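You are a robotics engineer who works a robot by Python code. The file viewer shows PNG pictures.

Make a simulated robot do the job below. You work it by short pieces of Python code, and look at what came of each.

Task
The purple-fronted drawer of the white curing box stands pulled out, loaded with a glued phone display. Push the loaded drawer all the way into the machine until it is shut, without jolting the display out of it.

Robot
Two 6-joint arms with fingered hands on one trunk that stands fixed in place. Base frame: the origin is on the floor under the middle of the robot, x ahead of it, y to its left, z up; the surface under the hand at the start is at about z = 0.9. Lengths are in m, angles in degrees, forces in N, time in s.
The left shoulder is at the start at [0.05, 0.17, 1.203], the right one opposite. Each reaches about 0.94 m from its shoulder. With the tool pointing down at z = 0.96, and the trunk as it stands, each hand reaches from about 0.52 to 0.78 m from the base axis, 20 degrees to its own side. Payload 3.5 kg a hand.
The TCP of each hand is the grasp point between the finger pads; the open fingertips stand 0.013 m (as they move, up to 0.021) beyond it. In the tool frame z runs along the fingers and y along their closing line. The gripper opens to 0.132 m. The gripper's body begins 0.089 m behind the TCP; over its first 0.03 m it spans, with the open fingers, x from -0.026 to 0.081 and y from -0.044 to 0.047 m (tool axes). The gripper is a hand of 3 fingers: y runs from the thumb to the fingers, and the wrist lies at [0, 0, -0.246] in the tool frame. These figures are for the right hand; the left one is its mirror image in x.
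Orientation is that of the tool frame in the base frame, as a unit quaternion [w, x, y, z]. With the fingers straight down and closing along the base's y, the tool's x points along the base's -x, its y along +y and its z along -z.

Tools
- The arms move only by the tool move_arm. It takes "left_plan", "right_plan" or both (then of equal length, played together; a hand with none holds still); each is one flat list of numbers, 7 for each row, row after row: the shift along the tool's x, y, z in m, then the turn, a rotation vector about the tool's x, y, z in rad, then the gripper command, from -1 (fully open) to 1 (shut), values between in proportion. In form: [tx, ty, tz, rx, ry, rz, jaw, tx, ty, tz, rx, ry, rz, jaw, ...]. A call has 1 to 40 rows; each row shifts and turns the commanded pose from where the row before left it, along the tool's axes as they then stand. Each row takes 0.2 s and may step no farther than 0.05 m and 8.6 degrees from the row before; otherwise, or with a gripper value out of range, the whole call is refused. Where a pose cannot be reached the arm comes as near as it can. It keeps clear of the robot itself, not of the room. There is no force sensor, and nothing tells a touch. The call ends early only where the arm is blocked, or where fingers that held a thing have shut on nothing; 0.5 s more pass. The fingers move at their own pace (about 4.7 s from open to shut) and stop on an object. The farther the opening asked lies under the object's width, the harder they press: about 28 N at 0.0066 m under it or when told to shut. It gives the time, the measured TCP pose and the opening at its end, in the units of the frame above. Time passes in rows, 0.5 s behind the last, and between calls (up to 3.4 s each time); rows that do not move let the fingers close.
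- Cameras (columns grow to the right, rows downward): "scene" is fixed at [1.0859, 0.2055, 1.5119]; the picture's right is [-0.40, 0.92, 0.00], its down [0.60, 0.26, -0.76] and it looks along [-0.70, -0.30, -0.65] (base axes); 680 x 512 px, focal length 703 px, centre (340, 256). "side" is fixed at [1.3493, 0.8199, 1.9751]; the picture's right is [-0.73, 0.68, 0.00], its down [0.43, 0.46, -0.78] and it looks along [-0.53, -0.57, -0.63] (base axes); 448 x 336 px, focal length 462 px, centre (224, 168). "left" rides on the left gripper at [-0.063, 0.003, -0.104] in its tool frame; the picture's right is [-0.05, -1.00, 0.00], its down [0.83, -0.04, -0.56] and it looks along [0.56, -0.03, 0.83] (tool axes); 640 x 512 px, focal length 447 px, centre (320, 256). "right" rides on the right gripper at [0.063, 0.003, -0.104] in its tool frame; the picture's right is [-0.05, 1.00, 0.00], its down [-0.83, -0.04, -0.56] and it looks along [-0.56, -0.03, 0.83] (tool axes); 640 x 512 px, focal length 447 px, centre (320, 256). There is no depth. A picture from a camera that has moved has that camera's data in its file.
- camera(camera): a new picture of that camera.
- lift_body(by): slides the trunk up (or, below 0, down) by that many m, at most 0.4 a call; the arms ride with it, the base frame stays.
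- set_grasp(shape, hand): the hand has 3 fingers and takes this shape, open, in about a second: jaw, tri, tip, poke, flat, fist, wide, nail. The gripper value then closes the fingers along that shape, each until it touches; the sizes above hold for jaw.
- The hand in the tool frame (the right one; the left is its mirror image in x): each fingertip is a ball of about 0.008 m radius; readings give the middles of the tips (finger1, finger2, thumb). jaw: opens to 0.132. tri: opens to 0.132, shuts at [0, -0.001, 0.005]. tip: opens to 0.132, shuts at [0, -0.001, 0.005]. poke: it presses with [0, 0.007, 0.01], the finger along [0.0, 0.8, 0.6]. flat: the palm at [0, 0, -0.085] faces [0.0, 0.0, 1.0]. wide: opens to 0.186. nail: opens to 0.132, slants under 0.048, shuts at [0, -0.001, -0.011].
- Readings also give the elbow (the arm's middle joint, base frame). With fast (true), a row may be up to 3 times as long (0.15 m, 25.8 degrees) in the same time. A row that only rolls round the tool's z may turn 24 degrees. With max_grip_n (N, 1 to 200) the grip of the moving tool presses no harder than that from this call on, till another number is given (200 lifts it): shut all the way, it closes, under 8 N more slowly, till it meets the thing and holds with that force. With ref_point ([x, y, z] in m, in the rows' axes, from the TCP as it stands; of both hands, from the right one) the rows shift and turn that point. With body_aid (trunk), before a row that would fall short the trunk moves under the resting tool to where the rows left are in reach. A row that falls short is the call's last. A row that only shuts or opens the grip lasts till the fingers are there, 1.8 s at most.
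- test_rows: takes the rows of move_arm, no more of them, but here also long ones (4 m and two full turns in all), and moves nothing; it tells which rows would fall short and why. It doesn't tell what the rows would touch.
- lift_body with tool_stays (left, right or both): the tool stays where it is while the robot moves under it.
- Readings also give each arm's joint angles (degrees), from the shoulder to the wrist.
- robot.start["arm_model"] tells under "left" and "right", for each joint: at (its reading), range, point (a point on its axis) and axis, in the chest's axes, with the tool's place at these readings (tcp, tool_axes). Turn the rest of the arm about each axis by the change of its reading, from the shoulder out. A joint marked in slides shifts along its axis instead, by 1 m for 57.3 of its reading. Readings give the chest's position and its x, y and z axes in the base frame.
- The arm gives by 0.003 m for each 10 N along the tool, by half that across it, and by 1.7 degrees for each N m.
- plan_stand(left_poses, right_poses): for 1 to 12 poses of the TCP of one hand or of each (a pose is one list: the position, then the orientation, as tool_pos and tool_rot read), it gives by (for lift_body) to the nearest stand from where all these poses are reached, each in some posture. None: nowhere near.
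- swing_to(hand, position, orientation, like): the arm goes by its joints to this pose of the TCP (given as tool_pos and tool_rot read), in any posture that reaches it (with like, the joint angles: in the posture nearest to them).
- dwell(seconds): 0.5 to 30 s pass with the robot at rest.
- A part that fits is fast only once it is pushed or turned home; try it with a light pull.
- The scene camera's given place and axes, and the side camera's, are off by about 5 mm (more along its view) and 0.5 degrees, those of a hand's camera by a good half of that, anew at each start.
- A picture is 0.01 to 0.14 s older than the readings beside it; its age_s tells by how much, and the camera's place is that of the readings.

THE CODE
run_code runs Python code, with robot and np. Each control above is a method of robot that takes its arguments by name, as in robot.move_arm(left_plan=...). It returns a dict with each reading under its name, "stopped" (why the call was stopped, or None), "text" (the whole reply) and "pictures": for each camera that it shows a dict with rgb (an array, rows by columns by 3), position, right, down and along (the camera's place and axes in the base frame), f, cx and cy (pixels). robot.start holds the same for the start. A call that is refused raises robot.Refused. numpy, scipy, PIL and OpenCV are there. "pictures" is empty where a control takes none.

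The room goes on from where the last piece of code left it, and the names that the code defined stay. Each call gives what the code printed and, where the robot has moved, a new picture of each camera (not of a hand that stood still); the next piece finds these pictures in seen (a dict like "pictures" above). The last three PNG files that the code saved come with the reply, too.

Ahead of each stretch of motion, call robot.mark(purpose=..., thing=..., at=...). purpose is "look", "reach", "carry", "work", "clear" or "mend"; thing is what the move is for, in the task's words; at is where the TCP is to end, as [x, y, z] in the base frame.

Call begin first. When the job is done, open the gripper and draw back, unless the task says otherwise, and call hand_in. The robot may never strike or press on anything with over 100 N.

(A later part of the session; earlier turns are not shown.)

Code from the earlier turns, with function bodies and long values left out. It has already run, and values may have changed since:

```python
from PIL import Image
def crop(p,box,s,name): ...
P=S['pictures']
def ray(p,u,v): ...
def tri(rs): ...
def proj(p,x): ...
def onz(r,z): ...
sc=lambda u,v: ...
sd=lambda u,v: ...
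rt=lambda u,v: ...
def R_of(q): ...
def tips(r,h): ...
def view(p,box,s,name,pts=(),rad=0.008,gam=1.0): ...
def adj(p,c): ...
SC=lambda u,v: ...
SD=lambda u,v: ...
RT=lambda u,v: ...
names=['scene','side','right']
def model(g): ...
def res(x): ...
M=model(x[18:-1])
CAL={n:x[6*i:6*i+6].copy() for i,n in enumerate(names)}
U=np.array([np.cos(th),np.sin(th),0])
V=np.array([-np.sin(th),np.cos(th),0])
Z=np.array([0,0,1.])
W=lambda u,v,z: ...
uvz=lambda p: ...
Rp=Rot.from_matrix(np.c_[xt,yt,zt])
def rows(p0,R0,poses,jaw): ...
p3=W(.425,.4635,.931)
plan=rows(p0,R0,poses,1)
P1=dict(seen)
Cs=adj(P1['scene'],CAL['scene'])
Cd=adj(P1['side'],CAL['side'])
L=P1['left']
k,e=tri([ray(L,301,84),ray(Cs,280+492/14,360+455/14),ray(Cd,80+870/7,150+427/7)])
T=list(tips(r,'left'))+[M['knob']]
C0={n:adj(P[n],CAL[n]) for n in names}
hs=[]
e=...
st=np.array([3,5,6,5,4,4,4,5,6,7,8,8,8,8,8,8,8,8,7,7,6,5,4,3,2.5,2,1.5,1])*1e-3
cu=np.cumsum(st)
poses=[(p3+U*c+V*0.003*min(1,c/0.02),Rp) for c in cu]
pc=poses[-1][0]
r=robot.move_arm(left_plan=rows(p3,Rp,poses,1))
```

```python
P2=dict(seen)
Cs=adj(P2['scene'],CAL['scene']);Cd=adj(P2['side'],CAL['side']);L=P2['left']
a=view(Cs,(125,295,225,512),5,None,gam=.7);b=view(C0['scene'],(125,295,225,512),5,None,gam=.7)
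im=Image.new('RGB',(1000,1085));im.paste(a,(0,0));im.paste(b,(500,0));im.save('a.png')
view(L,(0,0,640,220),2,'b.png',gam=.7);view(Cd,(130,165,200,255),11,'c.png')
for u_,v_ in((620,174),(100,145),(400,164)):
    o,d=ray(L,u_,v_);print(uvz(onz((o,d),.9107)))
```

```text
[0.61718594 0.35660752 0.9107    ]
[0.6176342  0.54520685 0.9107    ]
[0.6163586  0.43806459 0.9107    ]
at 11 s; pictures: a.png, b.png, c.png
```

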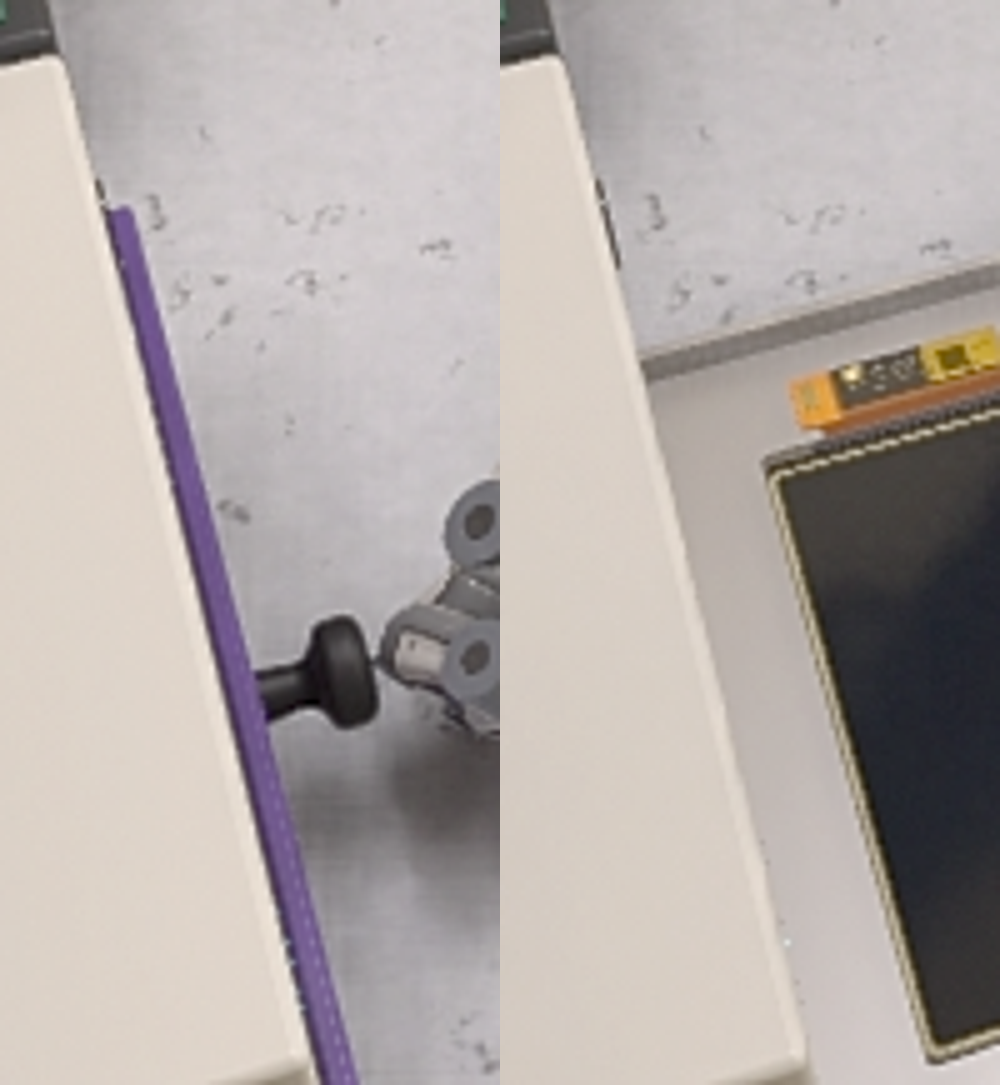

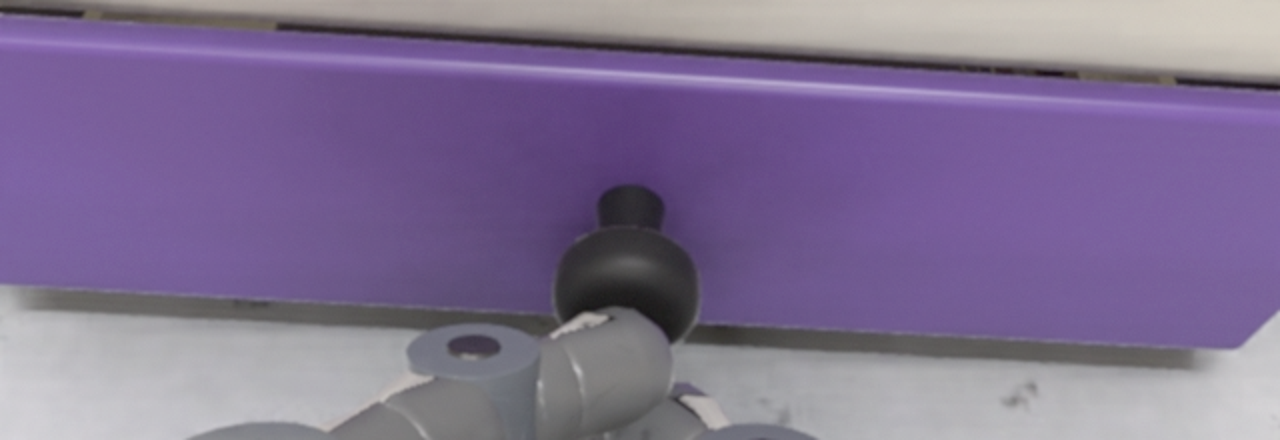

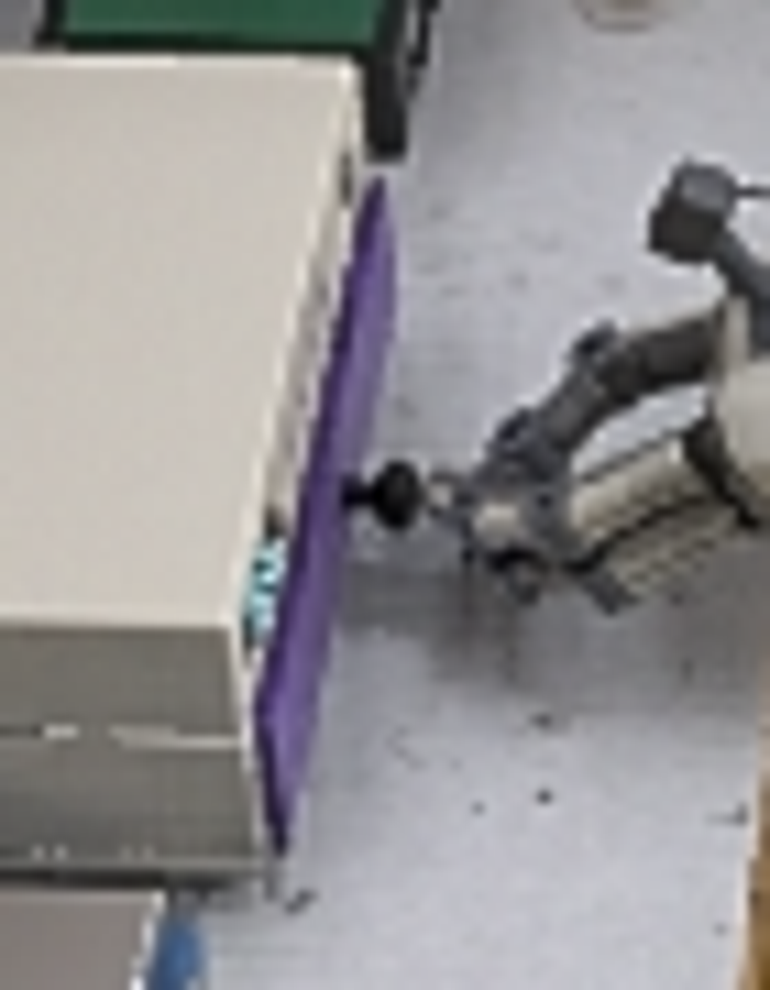

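```python
from scipy.ndimage import map_coordinates
def prof(C,us,vs,z):
    out=[]
    for u in us:
        px=np.array([proj(C,W(u,v,z)) for v in vs])-.5
        out.append([map_coordinates(C['rgb'][...,c].astype(float),[px[:,1],px[:,0]],order=1).mean() for c in range(3)])
    return np.array(out)
us=np.arange(.612,.628,.0005);vs=np.linspace(.43,.50,60)
A=prof(Cs,us,vs,.960);B=prof(C0['scene'],us,vs,.960);D=prof(C0['scene'],us-.1265,np.r_[np.linspace(.40,.44,30),np.linspace(.51,.55,30)],.960)
for u,a,b,d in zip(us,A,B,D):print(round(u,4),a.round(),b.round(),d.round())
for u_,v_ in((275/2,27/2),(960/2,68/2),(1078/2,77/2)):
    print(uvz(onz(ray(L,u_,v_),.917)).round(4))
print('flex end at start',uvz(onz(ray(C0['scene'],*SC(335,340)[1:]),.917)).round(4))
```

```text
0.612 [121. 117. 118.] [164. 154. 147.] [108.  86.  54.]
0.6125 [121. 116. 118.] [164. 154. 147.] [108.  86.  54.]
0.613 [121. 116. 119.] [164. 154. 147.] [108.  86.  54.]
0.6135 [122. 117. 122.] [164. 154. 146.] [108.  86.  55.]
0.614 [126. 118. 129.] [164. 153. 146.] [108.  86.  57.]
0.6145 [124. 114. 132.] [164. 153. 146.] [108.  85.  62.]
0.615 [109.  95. 123.] [164. 153. 146.] [107.  84.  70.]
0.6155 [ 88.  71. 109.] [164. 153. 146.] [108.  82.  82.]
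0.616 [ 80.  59. 105.] [164. 153. 146.] [107.  80.  97.]
0.6165 [ 81.  58. 109.] [164. 153. 146.] [105.  76. 110.]
0.617 [ 79.  56. 109.] [164. 153. 146.] [103.  73. 121.]
0.6175 [ 77.  54. 107.] [163. 153. 145.] [104.  73. 133.]
0.618 [ 77.  54. 107.] [163. 153. 145.] [108.  77. 143.]
0.6185 [ 77.  55. 105.] [163. 152. 145.] [110.  79. 148.]
0.619 [72. 51. 97.] [163. 152. 145.] [110.  79. 149.]
0.6195 [60. 41. 80.] [162. 151. 144.] [109.  79. 148.]
0.62 [50. 34. 62.] [161. 150. 142.] [102.  73. 138.]
0.6205 [58. 43. 60.] [160. 149. 140.] [ 89.  61. 122.]
0.621 [97. 84. 89.] [165. 153. 143.] [ 76.  50. 104.]
0.6215 [161. 148. 144.] [180. 168. 157.] [64. 42. 86.]
0.622 [208. 195. 185.] [198. 186. 174.] [58. 40. 73.]
0.6225 [223. 209. 196.] [208. 196. 183.] [60. 44. 68.]
0.623 [224. 210. 196.] [212. 200. 187.] [63. 50. 65.]
0.6235 [224. 209. 195.] [213. 200. 187.] [63. 52. 62.]
0.624 [221. 206. 192.] [211. 198. 185.] [62. 52. 58.]
0.6245 [215. 201. 187.] [205. 193. 180.] [61. 51. 56.]
0.625 [211. 197. 184.] [202. 189. 177.] [60. 51. 54.]
0.6255 [211. 197. 183.] [201. 188. 176.] [60. 51. 53.]
0.626 [211. 197. 184.] [202. 189. 177.] [60. 51. 53.]
0.6265 [211. 197. 184.] [202. 189. 177.] [59. 51. 52.]
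0.627 [211. 197. 184.] [202. 189. 177.] [59. 51. 52.]
0.6275 [211. 197. 184.] [202. 189. 177.] [58. 50. 51.]
0.628 [211. 197. 184.] [202. 189. 177.] [57. 50. 49.]
[0.6798 0.5429 0.917 ]
[0.6805 0.4028 0.917 ]
[0.68   0.3781 0.917 ]
flex end at start [0.5687 0.3747 0.917 ]
at 11 s; pictures: none, as the robot has not moved
```

```python
q0=pc;q3=W(.45,.4665,1.03);q1=q0-.06*U+.005*Z;q2=q3+.025*U-.05*Z
n=14;poses=[];jaw=[]
for i in range(1,n+1):
    t=i/n;s=t*t*(3-2*t)
    q=(1-s)**3*q0+3*(1-s)**2*s*q1+3*(1-s)*s*s*q2+s**3*q3
    poses.append((q,Rp));jaw.append(1 if i<=3 else -1)
robot.mark(purpose="clear",thing="purple-fronted drawer",at=[float(v) for v in q3])
r=robot.move_arm(left_plan=rows(q0,Rp,poses,jaw))
print(r['text'])
```

```text
clock: 14.4
left_tool_pos: [0.6481, 0.014, 1.0319]
left_tool_rot: [0.46, 0.33, 0.802, -0.191]
left_finger_gap: 0.132
left_shape: jaw
left_fingertips: [[-0.0118, 0.0737, 0.0068], [0.0121, 0.0738, 0.006], [0.0002, -0.0754, 0.0039]]
left_joint angles: [-0.9, 84.0, 0.0, 1.6, 54.0, -47.9, 21.5]
left_elbow: [0.3961, 0.1656, 1.1656]
right_tool_pos: [0.637, -0.2714, 1.0983]
right_tool_rot: [-0.001, 0.0, 1.0, 0.0]
right_finger_gap: 0.1321
right_shape: jaw
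right_fingertips: [[0.0125, 0.0732, 0.0058], [-0.0122, 0.0743, 0.0042], [0.0003, -0.0747, 0.0039]]
right_joint angles: [9.8, 103.5, 0.0, 11.0, 0.0, -103.6, -99.8]
right_elbow: [0.5389, -0.2555, 1.3227]
left joints allow a turn about the tool's z of: [190.0, -150.0]
trunk travel left (down, up): [-0.688, 0.022]
chest position: [0.0019, -0.0004, 1.2046]
chest axes: [[1.0, 0.0, -0.001], [0.0, 1.0, 0.0002], [0.001, -0.0002, 1.0]]
at 14 s; pictures: scene, left, side
```

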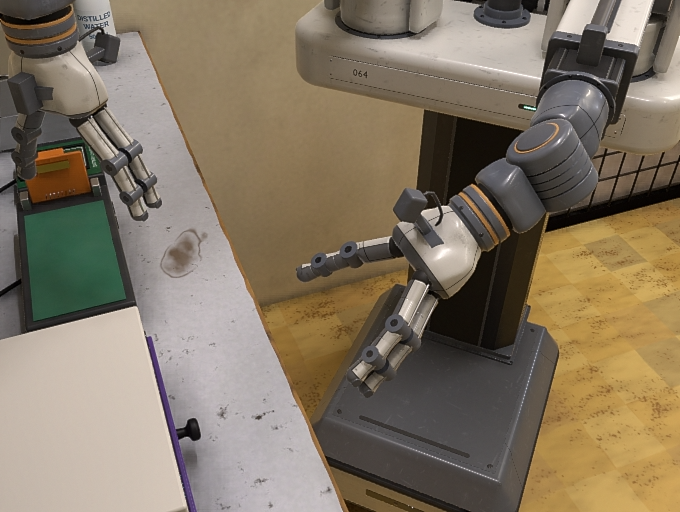

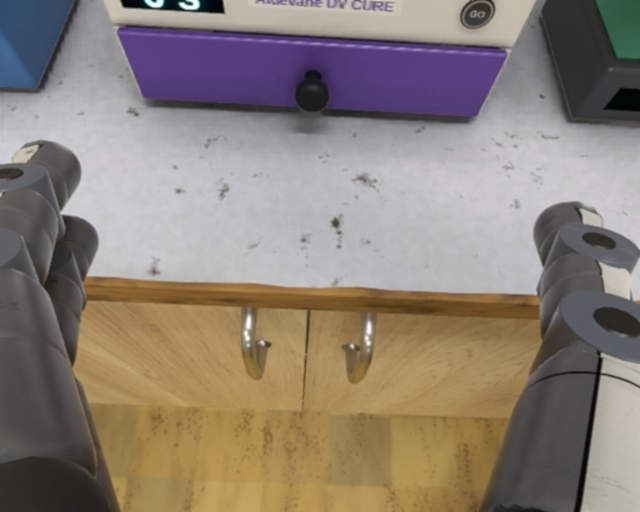

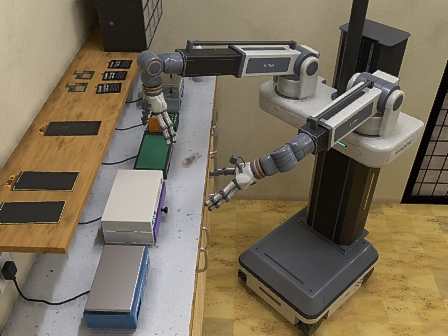

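```python
pr=robot.camera(camera='right')['pictures']['right']
ps=robot.camera(camera='scene')['pictures']['scene']
A2=prof(adj(ps,CAL['scene']),us,vs,.960)
for u,a,b in list(zip(us,A,A2))[3:22]:print(round(u,4),a.round(),b.round())
view(pr,(400,110,580,290),5,'a.png',gam=.8)
```

```text
0.6135 [122. 117. 122.] [123. 117. 123.]
0.614 [126. 118. 129.] [126. 119. 130.]
0.6145 [124. 114. 132.] [126. 115. 134.]
0.615 [109.  95. 123.] [111.  97. 126.]
0.6155 [ 88.  71. 109.] [ 91.  73. 112.]
0.616 [ 80.  59. 105.] [ 82.  61. 109.]
0.6165 [ 81.  58. 109.] [ 83.  60. 112.]
0.617 [ 79.  56. 109.] [ 81.  57. 112.]
0.6175 [ 77.  54. 107.] [ 79.  55. 110.]
0.618 [ 77.  54. 107.] [ 78.  55. 109.]
0.6185 [ 77.  55. 105.] [ 78.  56. 107.]
0.619 [72. 51. 97.] [74. 52. 99.]
0.6195 [60. 41. 80.] [62. 42. 81.]
0.62 [50. 34. 62.] [52. 35. 64.]
0.6205 [58. 43. 60.] [59. 44. 61.]
0.621 [97. 84. 89.] [99. 86. 91.]
0.6215 [161. 148. 144.] [164. 151. 147.]
0.622 [208. 195. 185.] [212. 199. 188.]
0.6225 [223. 209. 196.] [225. 211. 198.]
at 14 s; pictures: a.png
```

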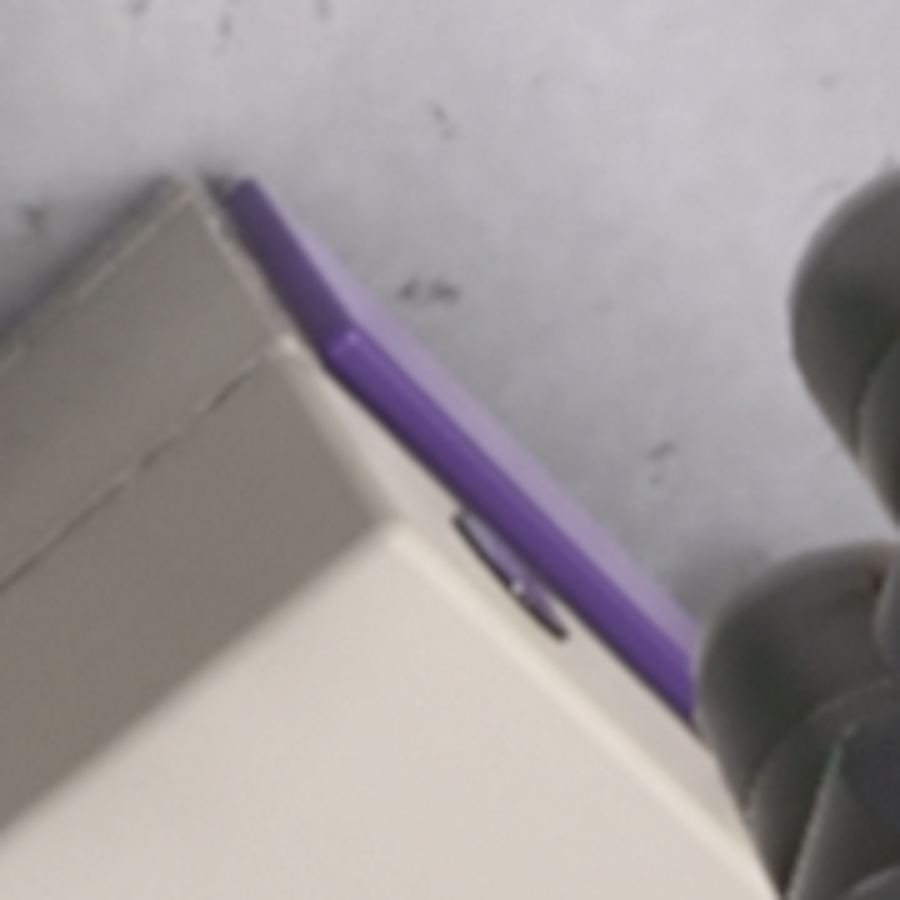

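```python
pl=robot.camera(camera='left')['pictures']['left']
a=view(pl,(95,0,175,115),6,None,gam=.7);b=view(pl,(455,10,535,125),6,None,gam=.7)
im=Image.new('RGB',(960,690));im.paste(a,(0,0));im.paste(b,(480,0));im.save('a.png')
a=view(P['right'],(420,130,490,200),8,None,gam=.8);b=view(pr,(420,130,490,200),8,None,gam=.8)
im=Image.new('RGB',(1120,560));im.paste(a,(0,0));im.paste(b,(560,0));im.save('b.png')
view(P['scene'],(235,295,295,355),12,'c.png',gam=.8)
for s_,d_ in(((570,224),(835,290)),((838,866),(803,628))):
    print(uvz(tri([ray(C0['scene'],*SC(*s_)[1:]),ray(C0['side'],*SD(*d_)[1:])])[0]).round(4))
```

```text
[0.4991 0.3693 0.9313]
[0.4973 0.5743 0.9173]
at 14 s; pictures: a.png, b.png, c.png
```

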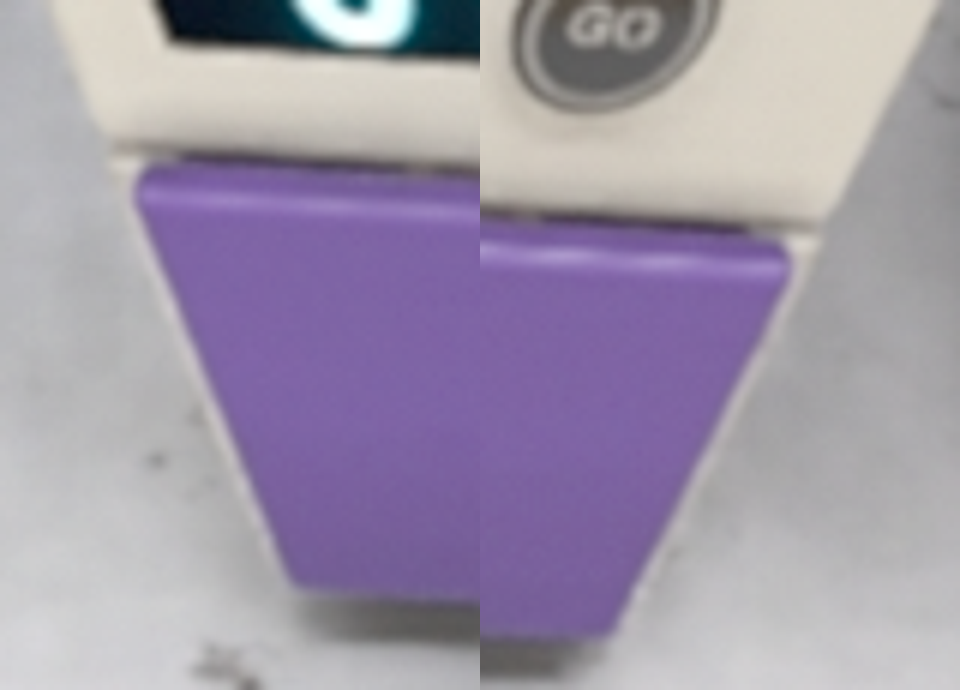

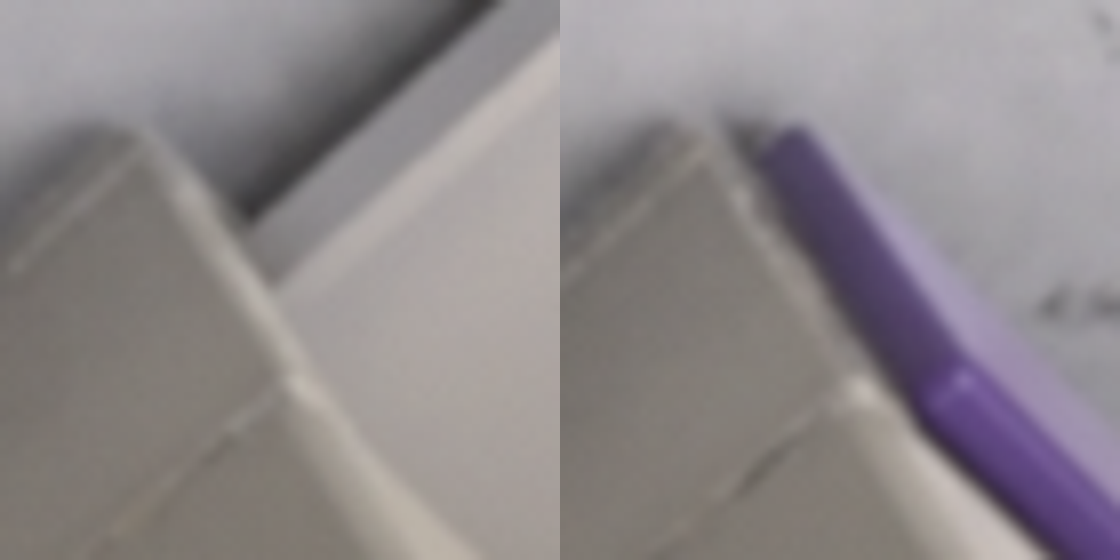

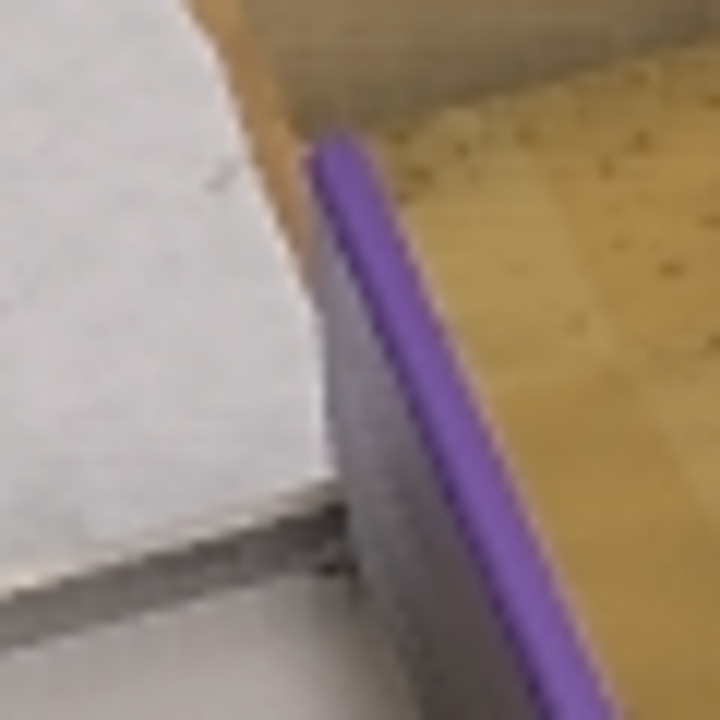

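Request:
hand_in()

```text
Handed in.
```

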